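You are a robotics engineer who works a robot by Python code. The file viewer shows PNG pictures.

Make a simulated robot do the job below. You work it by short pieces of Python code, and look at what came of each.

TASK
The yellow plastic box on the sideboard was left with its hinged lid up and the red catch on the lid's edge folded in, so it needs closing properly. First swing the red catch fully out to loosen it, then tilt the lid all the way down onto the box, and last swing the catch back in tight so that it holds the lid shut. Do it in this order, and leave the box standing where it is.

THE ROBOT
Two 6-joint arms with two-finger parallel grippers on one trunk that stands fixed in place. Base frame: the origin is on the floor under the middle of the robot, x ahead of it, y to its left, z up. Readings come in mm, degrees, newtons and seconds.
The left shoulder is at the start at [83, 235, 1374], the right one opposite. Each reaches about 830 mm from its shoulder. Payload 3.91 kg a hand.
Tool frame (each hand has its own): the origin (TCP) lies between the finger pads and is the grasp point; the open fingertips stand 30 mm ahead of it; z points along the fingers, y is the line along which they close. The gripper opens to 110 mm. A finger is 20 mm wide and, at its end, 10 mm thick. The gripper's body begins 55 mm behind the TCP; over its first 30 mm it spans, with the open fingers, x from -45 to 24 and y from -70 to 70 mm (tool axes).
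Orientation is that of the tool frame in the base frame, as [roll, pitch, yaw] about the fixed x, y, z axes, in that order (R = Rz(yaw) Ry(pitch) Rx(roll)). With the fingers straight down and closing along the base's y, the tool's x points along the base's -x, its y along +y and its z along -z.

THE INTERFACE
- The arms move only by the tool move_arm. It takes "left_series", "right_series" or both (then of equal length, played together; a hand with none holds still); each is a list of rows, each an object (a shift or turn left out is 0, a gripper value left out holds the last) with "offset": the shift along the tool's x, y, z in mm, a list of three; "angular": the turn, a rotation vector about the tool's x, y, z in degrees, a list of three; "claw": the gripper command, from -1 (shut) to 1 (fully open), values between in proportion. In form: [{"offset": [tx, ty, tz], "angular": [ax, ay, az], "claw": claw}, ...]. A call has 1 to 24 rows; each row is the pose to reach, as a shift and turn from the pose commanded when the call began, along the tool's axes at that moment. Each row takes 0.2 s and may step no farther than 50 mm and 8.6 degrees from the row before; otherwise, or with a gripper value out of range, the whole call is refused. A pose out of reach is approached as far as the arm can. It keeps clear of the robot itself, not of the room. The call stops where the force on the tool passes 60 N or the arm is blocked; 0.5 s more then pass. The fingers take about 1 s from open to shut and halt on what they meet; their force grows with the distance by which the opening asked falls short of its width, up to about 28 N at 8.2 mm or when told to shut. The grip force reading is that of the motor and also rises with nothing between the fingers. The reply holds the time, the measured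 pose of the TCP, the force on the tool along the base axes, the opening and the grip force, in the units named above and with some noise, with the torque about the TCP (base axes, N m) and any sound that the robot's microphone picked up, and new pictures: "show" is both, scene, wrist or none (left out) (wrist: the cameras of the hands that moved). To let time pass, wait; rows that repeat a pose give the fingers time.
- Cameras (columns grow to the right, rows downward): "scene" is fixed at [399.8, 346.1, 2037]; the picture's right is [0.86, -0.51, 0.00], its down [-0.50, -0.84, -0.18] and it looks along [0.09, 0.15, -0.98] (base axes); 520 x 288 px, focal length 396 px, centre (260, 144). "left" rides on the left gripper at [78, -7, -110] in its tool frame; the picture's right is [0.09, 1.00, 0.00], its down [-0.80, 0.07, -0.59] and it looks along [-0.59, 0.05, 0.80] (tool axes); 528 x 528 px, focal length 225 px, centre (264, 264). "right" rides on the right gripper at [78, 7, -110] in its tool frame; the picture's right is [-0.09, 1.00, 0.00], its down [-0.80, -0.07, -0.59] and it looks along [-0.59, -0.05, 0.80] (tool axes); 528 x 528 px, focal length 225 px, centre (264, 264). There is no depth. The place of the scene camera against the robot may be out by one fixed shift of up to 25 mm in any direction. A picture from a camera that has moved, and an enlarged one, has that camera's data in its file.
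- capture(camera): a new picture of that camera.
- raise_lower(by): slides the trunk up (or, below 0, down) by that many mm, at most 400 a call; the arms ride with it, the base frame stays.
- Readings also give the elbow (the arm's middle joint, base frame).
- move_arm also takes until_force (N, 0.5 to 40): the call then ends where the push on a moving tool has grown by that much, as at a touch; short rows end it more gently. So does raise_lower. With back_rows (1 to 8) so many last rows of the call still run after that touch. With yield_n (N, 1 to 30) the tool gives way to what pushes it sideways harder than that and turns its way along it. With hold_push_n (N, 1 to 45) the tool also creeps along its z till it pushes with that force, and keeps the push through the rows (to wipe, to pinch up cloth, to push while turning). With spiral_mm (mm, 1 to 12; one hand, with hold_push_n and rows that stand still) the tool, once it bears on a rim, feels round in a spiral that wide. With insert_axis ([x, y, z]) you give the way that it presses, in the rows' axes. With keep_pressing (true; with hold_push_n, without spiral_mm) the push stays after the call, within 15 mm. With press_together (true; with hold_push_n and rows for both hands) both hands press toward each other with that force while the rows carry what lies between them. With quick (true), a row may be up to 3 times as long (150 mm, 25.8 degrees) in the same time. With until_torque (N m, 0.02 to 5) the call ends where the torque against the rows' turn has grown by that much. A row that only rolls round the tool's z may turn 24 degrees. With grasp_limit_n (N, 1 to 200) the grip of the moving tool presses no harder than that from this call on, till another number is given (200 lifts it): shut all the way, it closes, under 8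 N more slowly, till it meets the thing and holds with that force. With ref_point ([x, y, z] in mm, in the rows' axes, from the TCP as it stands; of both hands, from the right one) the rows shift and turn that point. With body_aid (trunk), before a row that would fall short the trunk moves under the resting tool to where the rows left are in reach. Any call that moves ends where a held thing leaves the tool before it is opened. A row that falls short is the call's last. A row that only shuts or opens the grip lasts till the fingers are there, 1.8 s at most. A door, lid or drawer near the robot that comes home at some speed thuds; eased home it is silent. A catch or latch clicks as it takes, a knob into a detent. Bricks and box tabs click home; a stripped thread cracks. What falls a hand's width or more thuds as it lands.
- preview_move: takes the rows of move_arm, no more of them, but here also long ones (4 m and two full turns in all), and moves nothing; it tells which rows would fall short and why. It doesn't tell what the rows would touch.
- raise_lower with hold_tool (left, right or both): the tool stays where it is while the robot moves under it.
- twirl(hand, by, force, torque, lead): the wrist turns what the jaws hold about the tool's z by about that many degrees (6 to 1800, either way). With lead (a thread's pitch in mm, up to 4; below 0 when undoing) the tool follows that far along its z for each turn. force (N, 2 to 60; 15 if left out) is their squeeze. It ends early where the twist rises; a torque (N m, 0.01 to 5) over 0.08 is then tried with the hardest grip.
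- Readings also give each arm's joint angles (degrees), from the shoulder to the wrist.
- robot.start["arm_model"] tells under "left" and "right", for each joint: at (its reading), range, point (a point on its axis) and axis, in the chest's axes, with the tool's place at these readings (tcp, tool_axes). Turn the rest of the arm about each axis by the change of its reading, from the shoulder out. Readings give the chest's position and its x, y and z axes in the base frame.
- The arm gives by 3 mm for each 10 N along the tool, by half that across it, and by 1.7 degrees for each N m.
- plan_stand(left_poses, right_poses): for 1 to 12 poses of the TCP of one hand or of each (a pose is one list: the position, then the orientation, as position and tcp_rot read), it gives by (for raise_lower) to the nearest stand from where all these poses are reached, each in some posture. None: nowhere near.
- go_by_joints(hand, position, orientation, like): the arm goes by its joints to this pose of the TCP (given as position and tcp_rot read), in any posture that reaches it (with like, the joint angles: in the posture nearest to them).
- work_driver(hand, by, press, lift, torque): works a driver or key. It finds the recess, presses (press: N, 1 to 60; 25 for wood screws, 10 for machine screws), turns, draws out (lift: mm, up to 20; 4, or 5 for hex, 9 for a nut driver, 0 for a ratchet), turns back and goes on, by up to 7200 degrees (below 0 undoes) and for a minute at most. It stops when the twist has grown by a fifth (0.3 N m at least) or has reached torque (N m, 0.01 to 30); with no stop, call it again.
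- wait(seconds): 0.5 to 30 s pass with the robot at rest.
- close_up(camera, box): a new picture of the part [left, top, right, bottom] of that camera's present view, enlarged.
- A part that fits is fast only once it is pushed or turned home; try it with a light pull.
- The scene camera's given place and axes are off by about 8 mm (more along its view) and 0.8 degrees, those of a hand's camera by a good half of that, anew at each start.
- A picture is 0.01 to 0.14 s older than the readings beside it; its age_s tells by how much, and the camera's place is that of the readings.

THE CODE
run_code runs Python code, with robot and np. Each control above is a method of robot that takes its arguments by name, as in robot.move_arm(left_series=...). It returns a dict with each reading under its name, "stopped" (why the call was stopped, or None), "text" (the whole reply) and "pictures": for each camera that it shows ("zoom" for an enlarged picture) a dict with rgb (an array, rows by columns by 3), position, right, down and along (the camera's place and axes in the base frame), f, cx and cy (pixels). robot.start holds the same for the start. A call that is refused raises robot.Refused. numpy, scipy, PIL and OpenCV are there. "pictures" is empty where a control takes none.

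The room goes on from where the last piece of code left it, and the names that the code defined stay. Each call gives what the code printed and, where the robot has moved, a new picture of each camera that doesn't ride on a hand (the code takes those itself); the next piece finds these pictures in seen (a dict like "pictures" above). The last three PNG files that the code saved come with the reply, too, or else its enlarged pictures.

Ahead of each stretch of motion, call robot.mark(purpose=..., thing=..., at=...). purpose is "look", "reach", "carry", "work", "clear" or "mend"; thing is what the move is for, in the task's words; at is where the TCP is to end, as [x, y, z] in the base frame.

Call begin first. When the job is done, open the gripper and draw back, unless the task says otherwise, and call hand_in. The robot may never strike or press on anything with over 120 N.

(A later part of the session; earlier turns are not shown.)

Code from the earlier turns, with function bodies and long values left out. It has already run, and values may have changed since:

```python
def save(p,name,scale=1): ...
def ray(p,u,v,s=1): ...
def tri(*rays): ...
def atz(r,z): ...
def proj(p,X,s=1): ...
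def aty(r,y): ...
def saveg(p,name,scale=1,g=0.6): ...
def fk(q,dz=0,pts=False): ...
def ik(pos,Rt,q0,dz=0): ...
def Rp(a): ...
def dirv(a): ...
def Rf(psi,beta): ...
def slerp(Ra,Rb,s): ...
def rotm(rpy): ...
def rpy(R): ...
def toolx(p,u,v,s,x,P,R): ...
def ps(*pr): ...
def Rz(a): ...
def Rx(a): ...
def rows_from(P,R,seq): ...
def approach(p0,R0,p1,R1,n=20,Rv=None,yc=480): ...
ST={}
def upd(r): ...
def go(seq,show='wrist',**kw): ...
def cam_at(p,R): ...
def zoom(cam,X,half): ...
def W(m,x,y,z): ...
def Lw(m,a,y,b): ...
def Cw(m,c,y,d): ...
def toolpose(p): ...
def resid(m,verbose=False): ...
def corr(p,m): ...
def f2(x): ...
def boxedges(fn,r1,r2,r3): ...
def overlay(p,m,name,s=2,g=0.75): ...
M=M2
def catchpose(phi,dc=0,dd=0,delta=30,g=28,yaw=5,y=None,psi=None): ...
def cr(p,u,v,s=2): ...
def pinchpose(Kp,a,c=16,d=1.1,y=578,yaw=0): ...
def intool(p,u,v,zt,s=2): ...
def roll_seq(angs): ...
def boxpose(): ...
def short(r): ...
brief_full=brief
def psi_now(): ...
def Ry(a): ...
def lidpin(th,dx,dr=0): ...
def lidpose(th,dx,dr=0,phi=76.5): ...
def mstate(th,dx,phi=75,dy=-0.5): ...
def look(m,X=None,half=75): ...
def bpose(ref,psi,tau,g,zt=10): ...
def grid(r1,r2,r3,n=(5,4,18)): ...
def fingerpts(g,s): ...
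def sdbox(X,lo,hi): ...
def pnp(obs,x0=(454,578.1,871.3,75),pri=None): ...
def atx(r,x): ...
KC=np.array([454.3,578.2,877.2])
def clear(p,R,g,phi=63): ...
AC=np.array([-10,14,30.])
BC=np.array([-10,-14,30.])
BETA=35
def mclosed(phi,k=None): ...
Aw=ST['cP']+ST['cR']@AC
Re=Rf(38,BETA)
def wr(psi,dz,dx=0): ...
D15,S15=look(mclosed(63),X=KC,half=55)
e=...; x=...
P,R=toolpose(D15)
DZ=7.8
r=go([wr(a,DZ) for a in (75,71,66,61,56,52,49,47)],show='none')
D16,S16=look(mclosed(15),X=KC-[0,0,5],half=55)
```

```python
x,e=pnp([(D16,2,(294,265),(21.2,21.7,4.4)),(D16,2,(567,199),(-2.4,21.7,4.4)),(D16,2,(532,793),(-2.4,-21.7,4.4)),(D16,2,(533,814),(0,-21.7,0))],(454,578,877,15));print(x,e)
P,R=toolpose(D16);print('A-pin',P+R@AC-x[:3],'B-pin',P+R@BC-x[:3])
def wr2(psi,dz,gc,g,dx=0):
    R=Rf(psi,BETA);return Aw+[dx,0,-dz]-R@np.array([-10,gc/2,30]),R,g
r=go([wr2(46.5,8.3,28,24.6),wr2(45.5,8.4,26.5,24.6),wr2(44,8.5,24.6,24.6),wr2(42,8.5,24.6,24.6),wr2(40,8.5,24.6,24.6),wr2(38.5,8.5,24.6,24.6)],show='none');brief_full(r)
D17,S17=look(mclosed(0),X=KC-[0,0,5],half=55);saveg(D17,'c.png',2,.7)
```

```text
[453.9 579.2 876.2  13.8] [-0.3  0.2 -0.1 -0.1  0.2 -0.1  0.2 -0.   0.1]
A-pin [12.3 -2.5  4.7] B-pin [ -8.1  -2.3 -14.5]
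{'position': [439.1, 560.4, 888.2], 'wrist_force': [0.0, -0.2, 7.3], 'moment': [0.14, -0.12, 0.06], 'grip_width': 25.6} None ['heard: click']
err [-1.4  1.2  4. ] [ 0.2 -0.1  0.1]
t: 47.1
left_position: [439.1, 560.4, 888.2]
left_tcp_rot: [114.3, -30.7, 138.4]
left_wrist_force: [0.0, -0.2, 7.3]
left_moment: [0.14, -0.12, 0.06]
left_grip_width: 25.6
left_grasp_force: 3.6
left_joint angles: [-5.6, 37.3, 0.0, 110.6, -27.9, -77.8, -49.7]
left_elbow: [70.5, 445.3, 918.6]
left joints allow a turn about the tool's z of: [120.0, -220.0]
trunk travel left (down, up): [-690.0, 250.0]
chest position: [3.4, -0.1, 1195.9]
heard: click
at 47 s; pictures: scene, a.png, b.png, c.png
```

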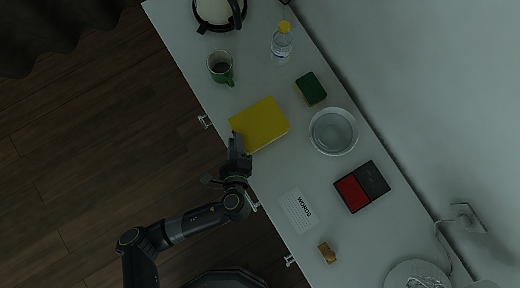

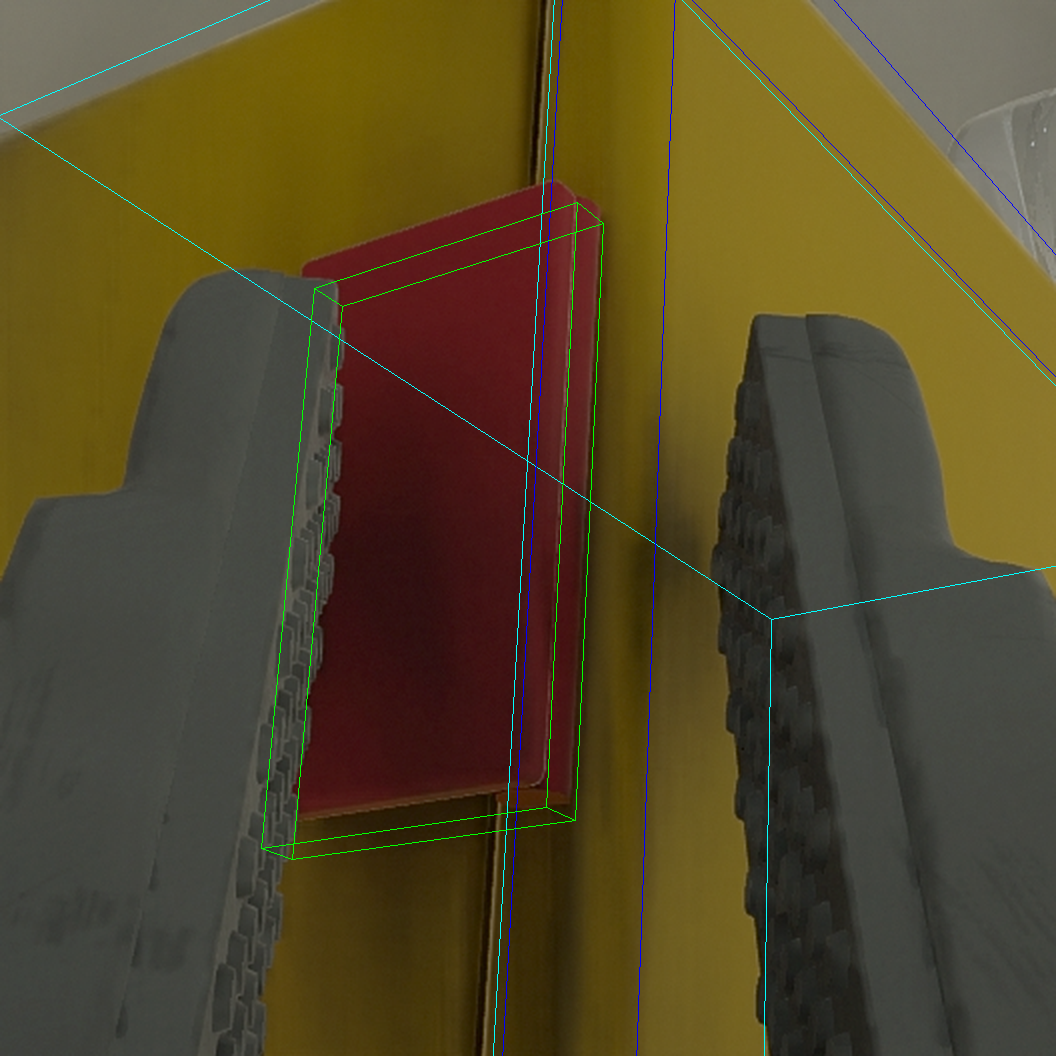

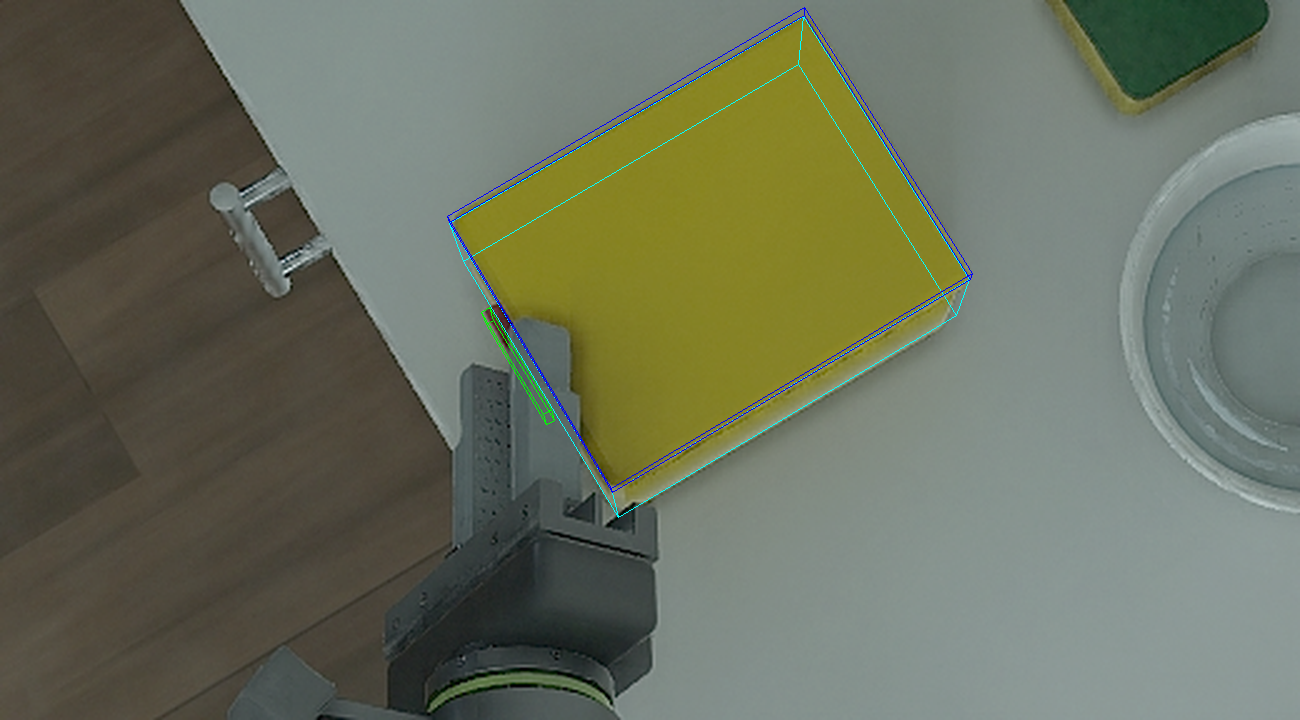

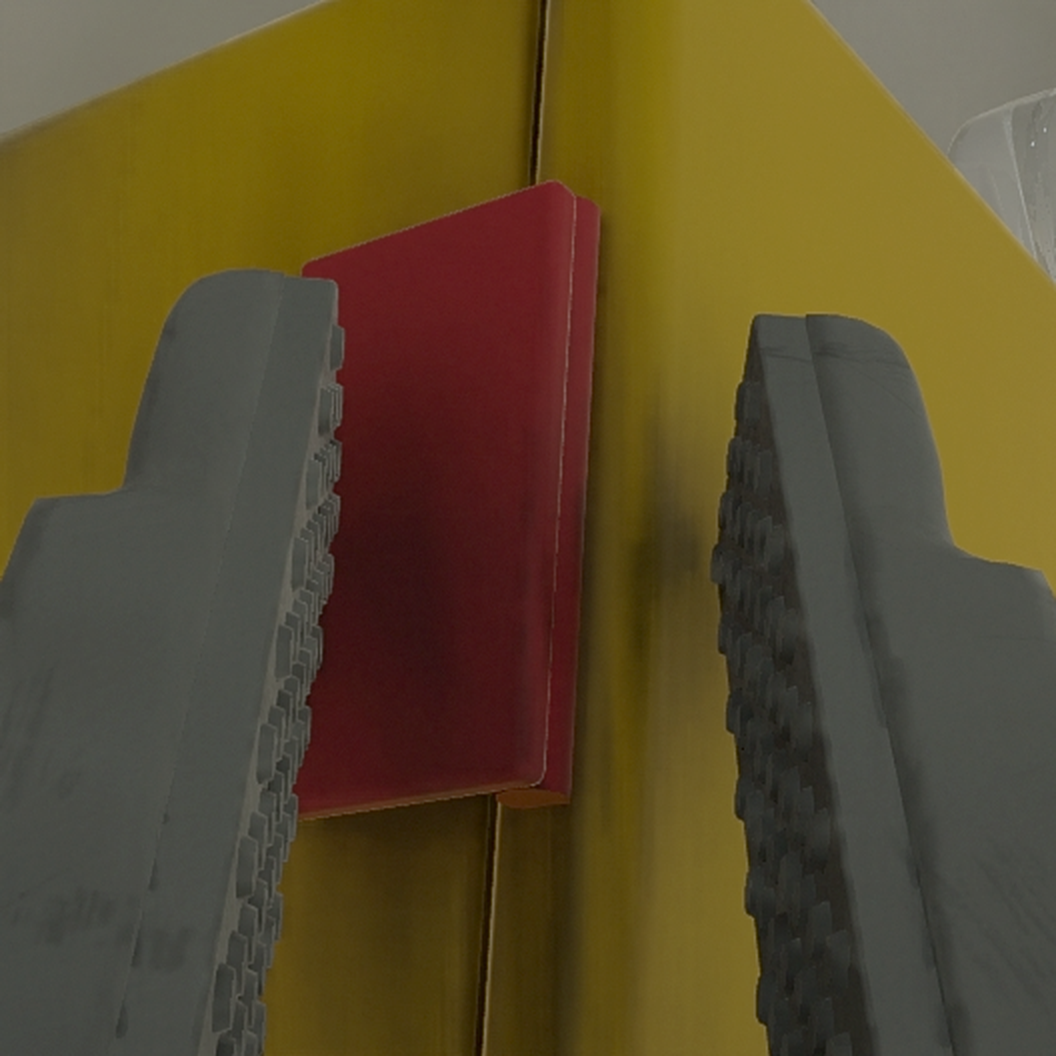

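```python
x,e=pnp([(D17,2,(303,262),(21.2,21.7,4.4)),(D17,2,(555,178),(-2.4,21.7,4.4)),(D17,2,(519,779),(-2.4,-21.7,4.4)),(D17,2,(530,798),(0,-21.7,0))],(454,578,877,2));print(x,e)
P,R=toolpose(D17);print('A-pin',P+R@[-10,12.8,30]-x[:3],'B-pin',P+R@[-10,-12.8,30]-x[:3])
def edge_phi(D,u0,u1,v0,v1):
    a=D['rgb'].astype(float);red=(a[...,0]-a[...,1])/(a[...,0]+a[...,1]+5)
    pts=[]
    for u in range(u0,u1):
        col=red[v0:v1,u];thr=(np.median(col[:5])+np.median(col[-5:]))/2;k=np.argmax(col>thr)
        v=v0+k-1+(thr-col[k-1])/(col[k]-col[k-1]);pts.append(aty(cr(D,u+.5,v+.5,1),601))
    pts=np.array(pts);return np.degrees(np.arctan(np.polyfit(pts[:,2],pts[:,0],1)[0]))
print('catch angle from its far edge',edge_phi(D17,175,265,75,140),'before',edge_phi(D16,170,270,85,140))
```

```text
[453.2 580.2 876.   -1.2] [-0.2  0.3 -0.  -0.2  0.1 -0.1  0.1  0.1  0.2]
A-pin [12.8 -2.   4.3] B-pin [ -3.1  -1.9 -15.8]
catch angle from its far edge 0.08907089062221762 before 14.926939720939615
at 47 s; pictures: none, as the robot has not moved
```

```python
p0,R0_=ST['cP'].copy(),ST['cR'].copy();dv=np.array([-70,-45,105.])
seq=[(p0+dv*s,R0_,g) for s,g in zip((.02,.06,.14,.28,.46,.65,.82,.94,1),(36,44,56,72,90,110,110,110,110))]
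pv=robot.preview_move(left_series=rows_from(p0,R0_,seq))['text'];print(pv,[clear(p,R,g,0) for p,R,g in seq[:4]])
if 'every row' in pv:
    robot.mark(purpose='clear',thing='yellow plastic box',at=[float(x) for x in p0+dv])
    r=go(seq);brief_full(r)
    D18=zoom('left',KC-[0,0,8],48);saveg(D18,'a.png',2,.7)
    S18=robot.close_up(camera='scene',box=[215,55,345,165])['pictures']['zoom']
    overlay(S18,dict(M,th=0,kx=451.5,kz=875,phi=0),'b.png',2.5,.7)
    save(r['pictures']['left'],'c.png',2)
```

```text
every row is in reach [{'B': (2.1, 9.1, 43.6), 'A': (14.5, 2.1, 79.6), 'body': (60.8, 34.7, 23.2)}, {'B': (7.4, 14.2, 44.6), 'A': (20.0, 9.4, 86.9), 'body': (65.1, 38.9, 27.4)}, {'B': (16.7, 21.2, 48.3), 'A': (29.4, 22.5, 100.0), 'body': (73.9, 46.3, 35.8)}, {'B': (31.5, 35.4, 56.8), 'A': (47.3, 43.4, 120.9), 'body': (88.4, 61.6, 50.5)}]
{'position': [369.1, 515.8, 990.7], 'wrist_force': [0.3, -0.2, -0.2], 'moment': [-0.03, -0.02, -0.01], 'grip_width': 110.0} None []
err [-1.4  1.6  1.5] [-0.3  0.4  0. ]
t: 49.3
left_position: [369.1, 515.8, 990.7]
left_tcp_rot: [115.1, -30.8, 137.9]
left_wrist_force: [0.3, -0.2, -0.2]
left_moment: [-0.03, -0.02, -0.01]
left_grip_width: 110.0
left_grasp_force: 0.1
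left_joint angles: [-10.7, 50.2, 0.0, 137.5, -17.9, -102.2, -50.0]
left_elbow: [45.4, 501.8, 971.8]
left joints allow a turn about the tool's z of: [120.0, -220.0]
trunk travel left (down, up): [-690.0, 250.0]
chest position: [4.1, -0.2, 1195.0]
at 49 s; pictures: scene, a.png, b.png, c.png
```

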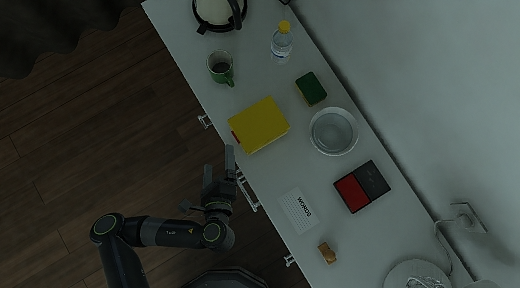

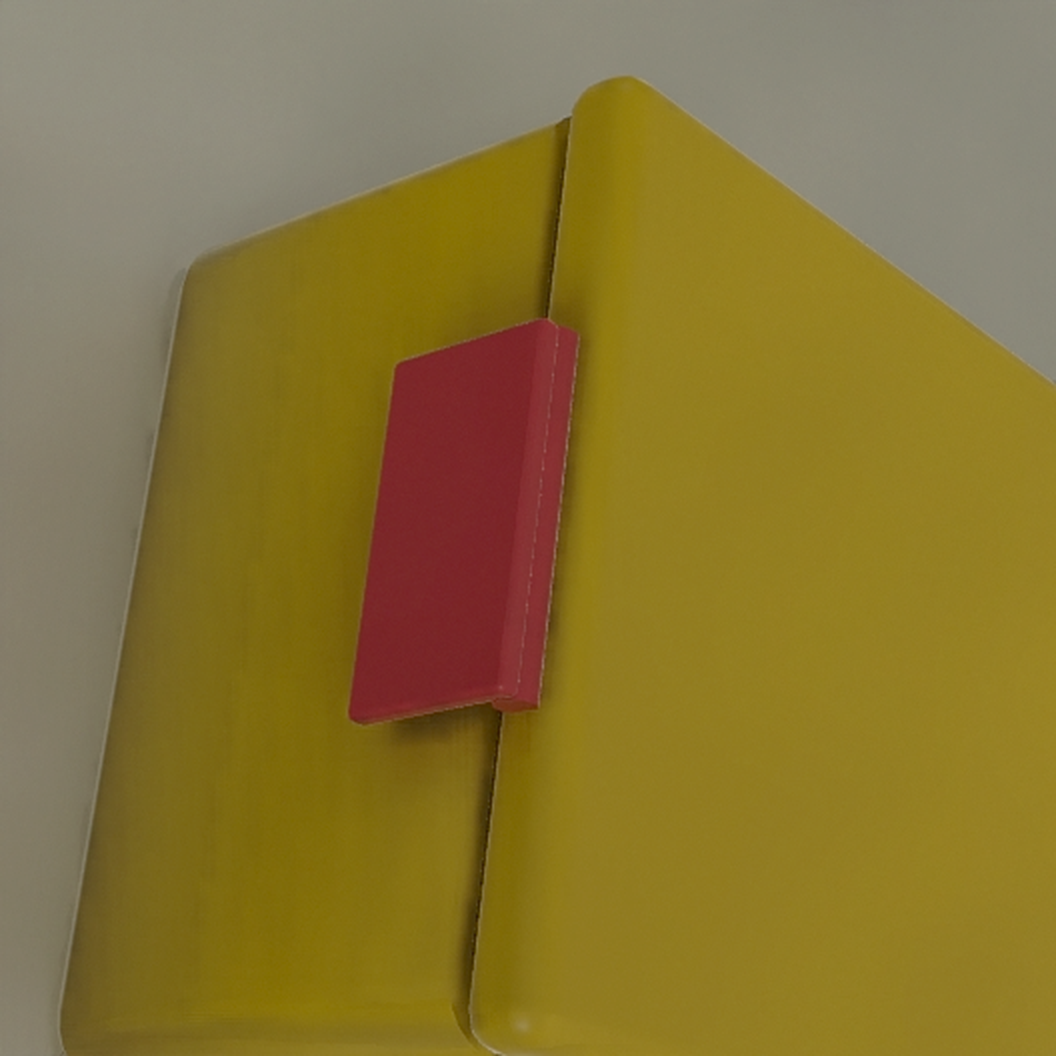

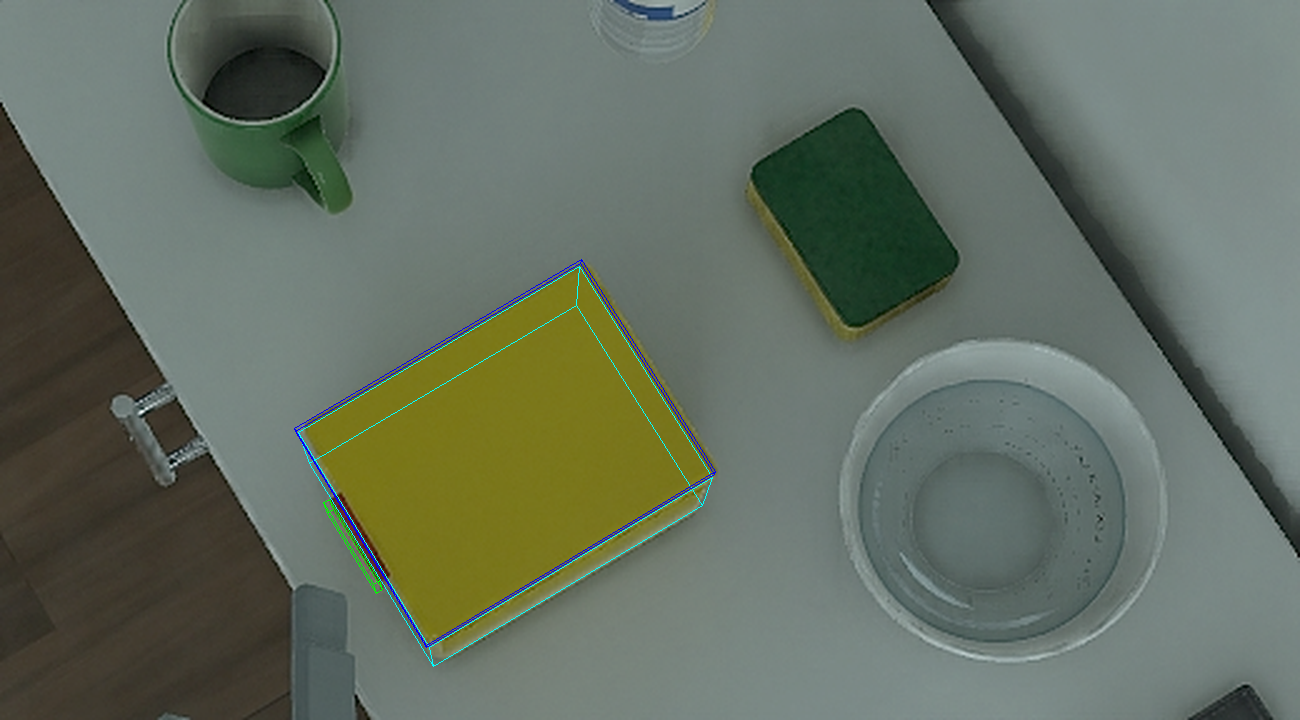

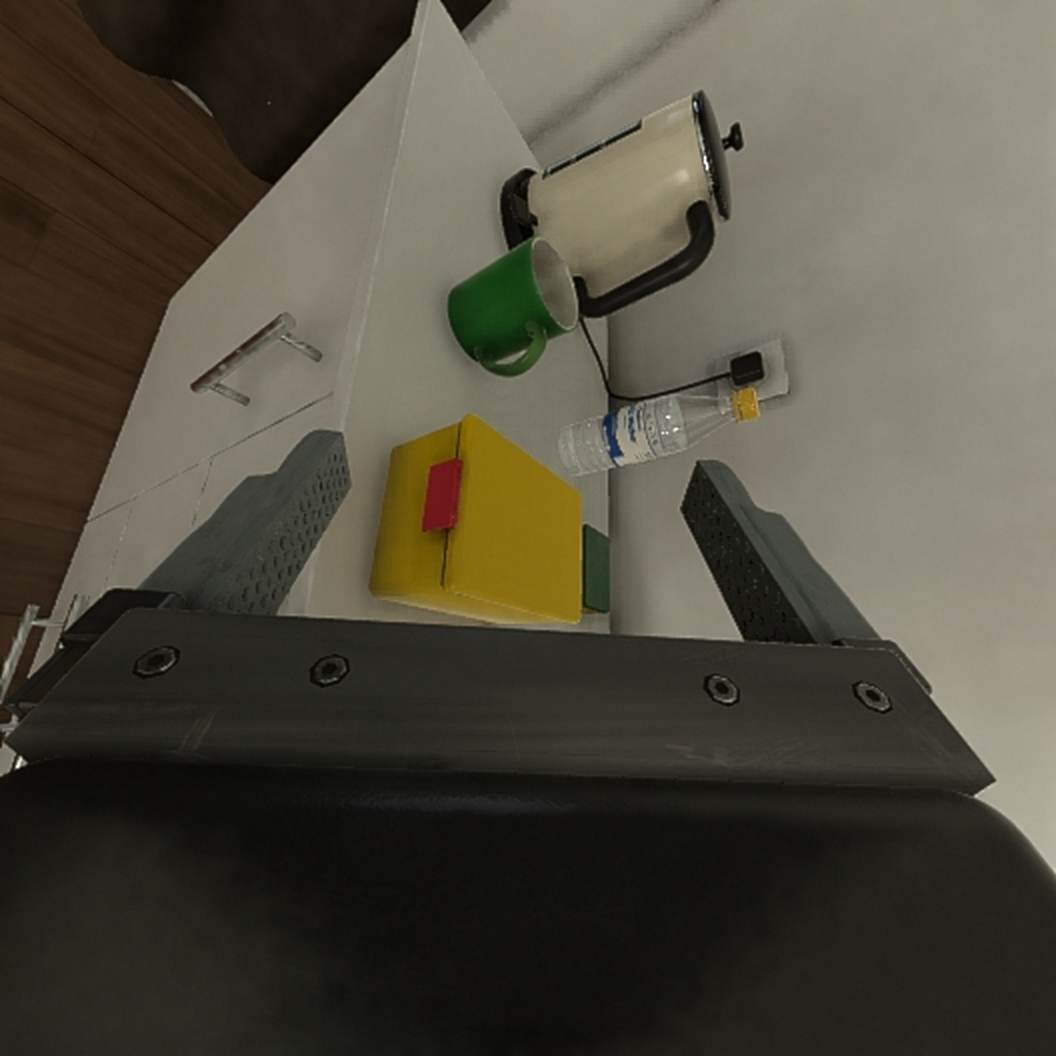

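```python
print('catch angle',edge_phi(D18,205,262,148,192))
print(pnp([(D18,2,(395,363),(21.2,21.7,4.4)),(D18,2,(541,317),(-2.4,21.7,4.4)),(D18,2,(498,690),(-2.4,-21.7,4.4)),(D18,2,(348,718),(21.2,-21.7,4.4))],(454,578,877,0)))
```

```text
catch angle -0.045187537199813034
(array([453. , 580. , 875.1,  -1.1]), array([-0. ,  0.1,  0.1, -0.1,  0.1, -0.2, -0.2,  0.2,  0.2]))
at 49 s; pictures: none, as the robot has not moved
```

Request:
hand_in()

```text
Handed in.
```

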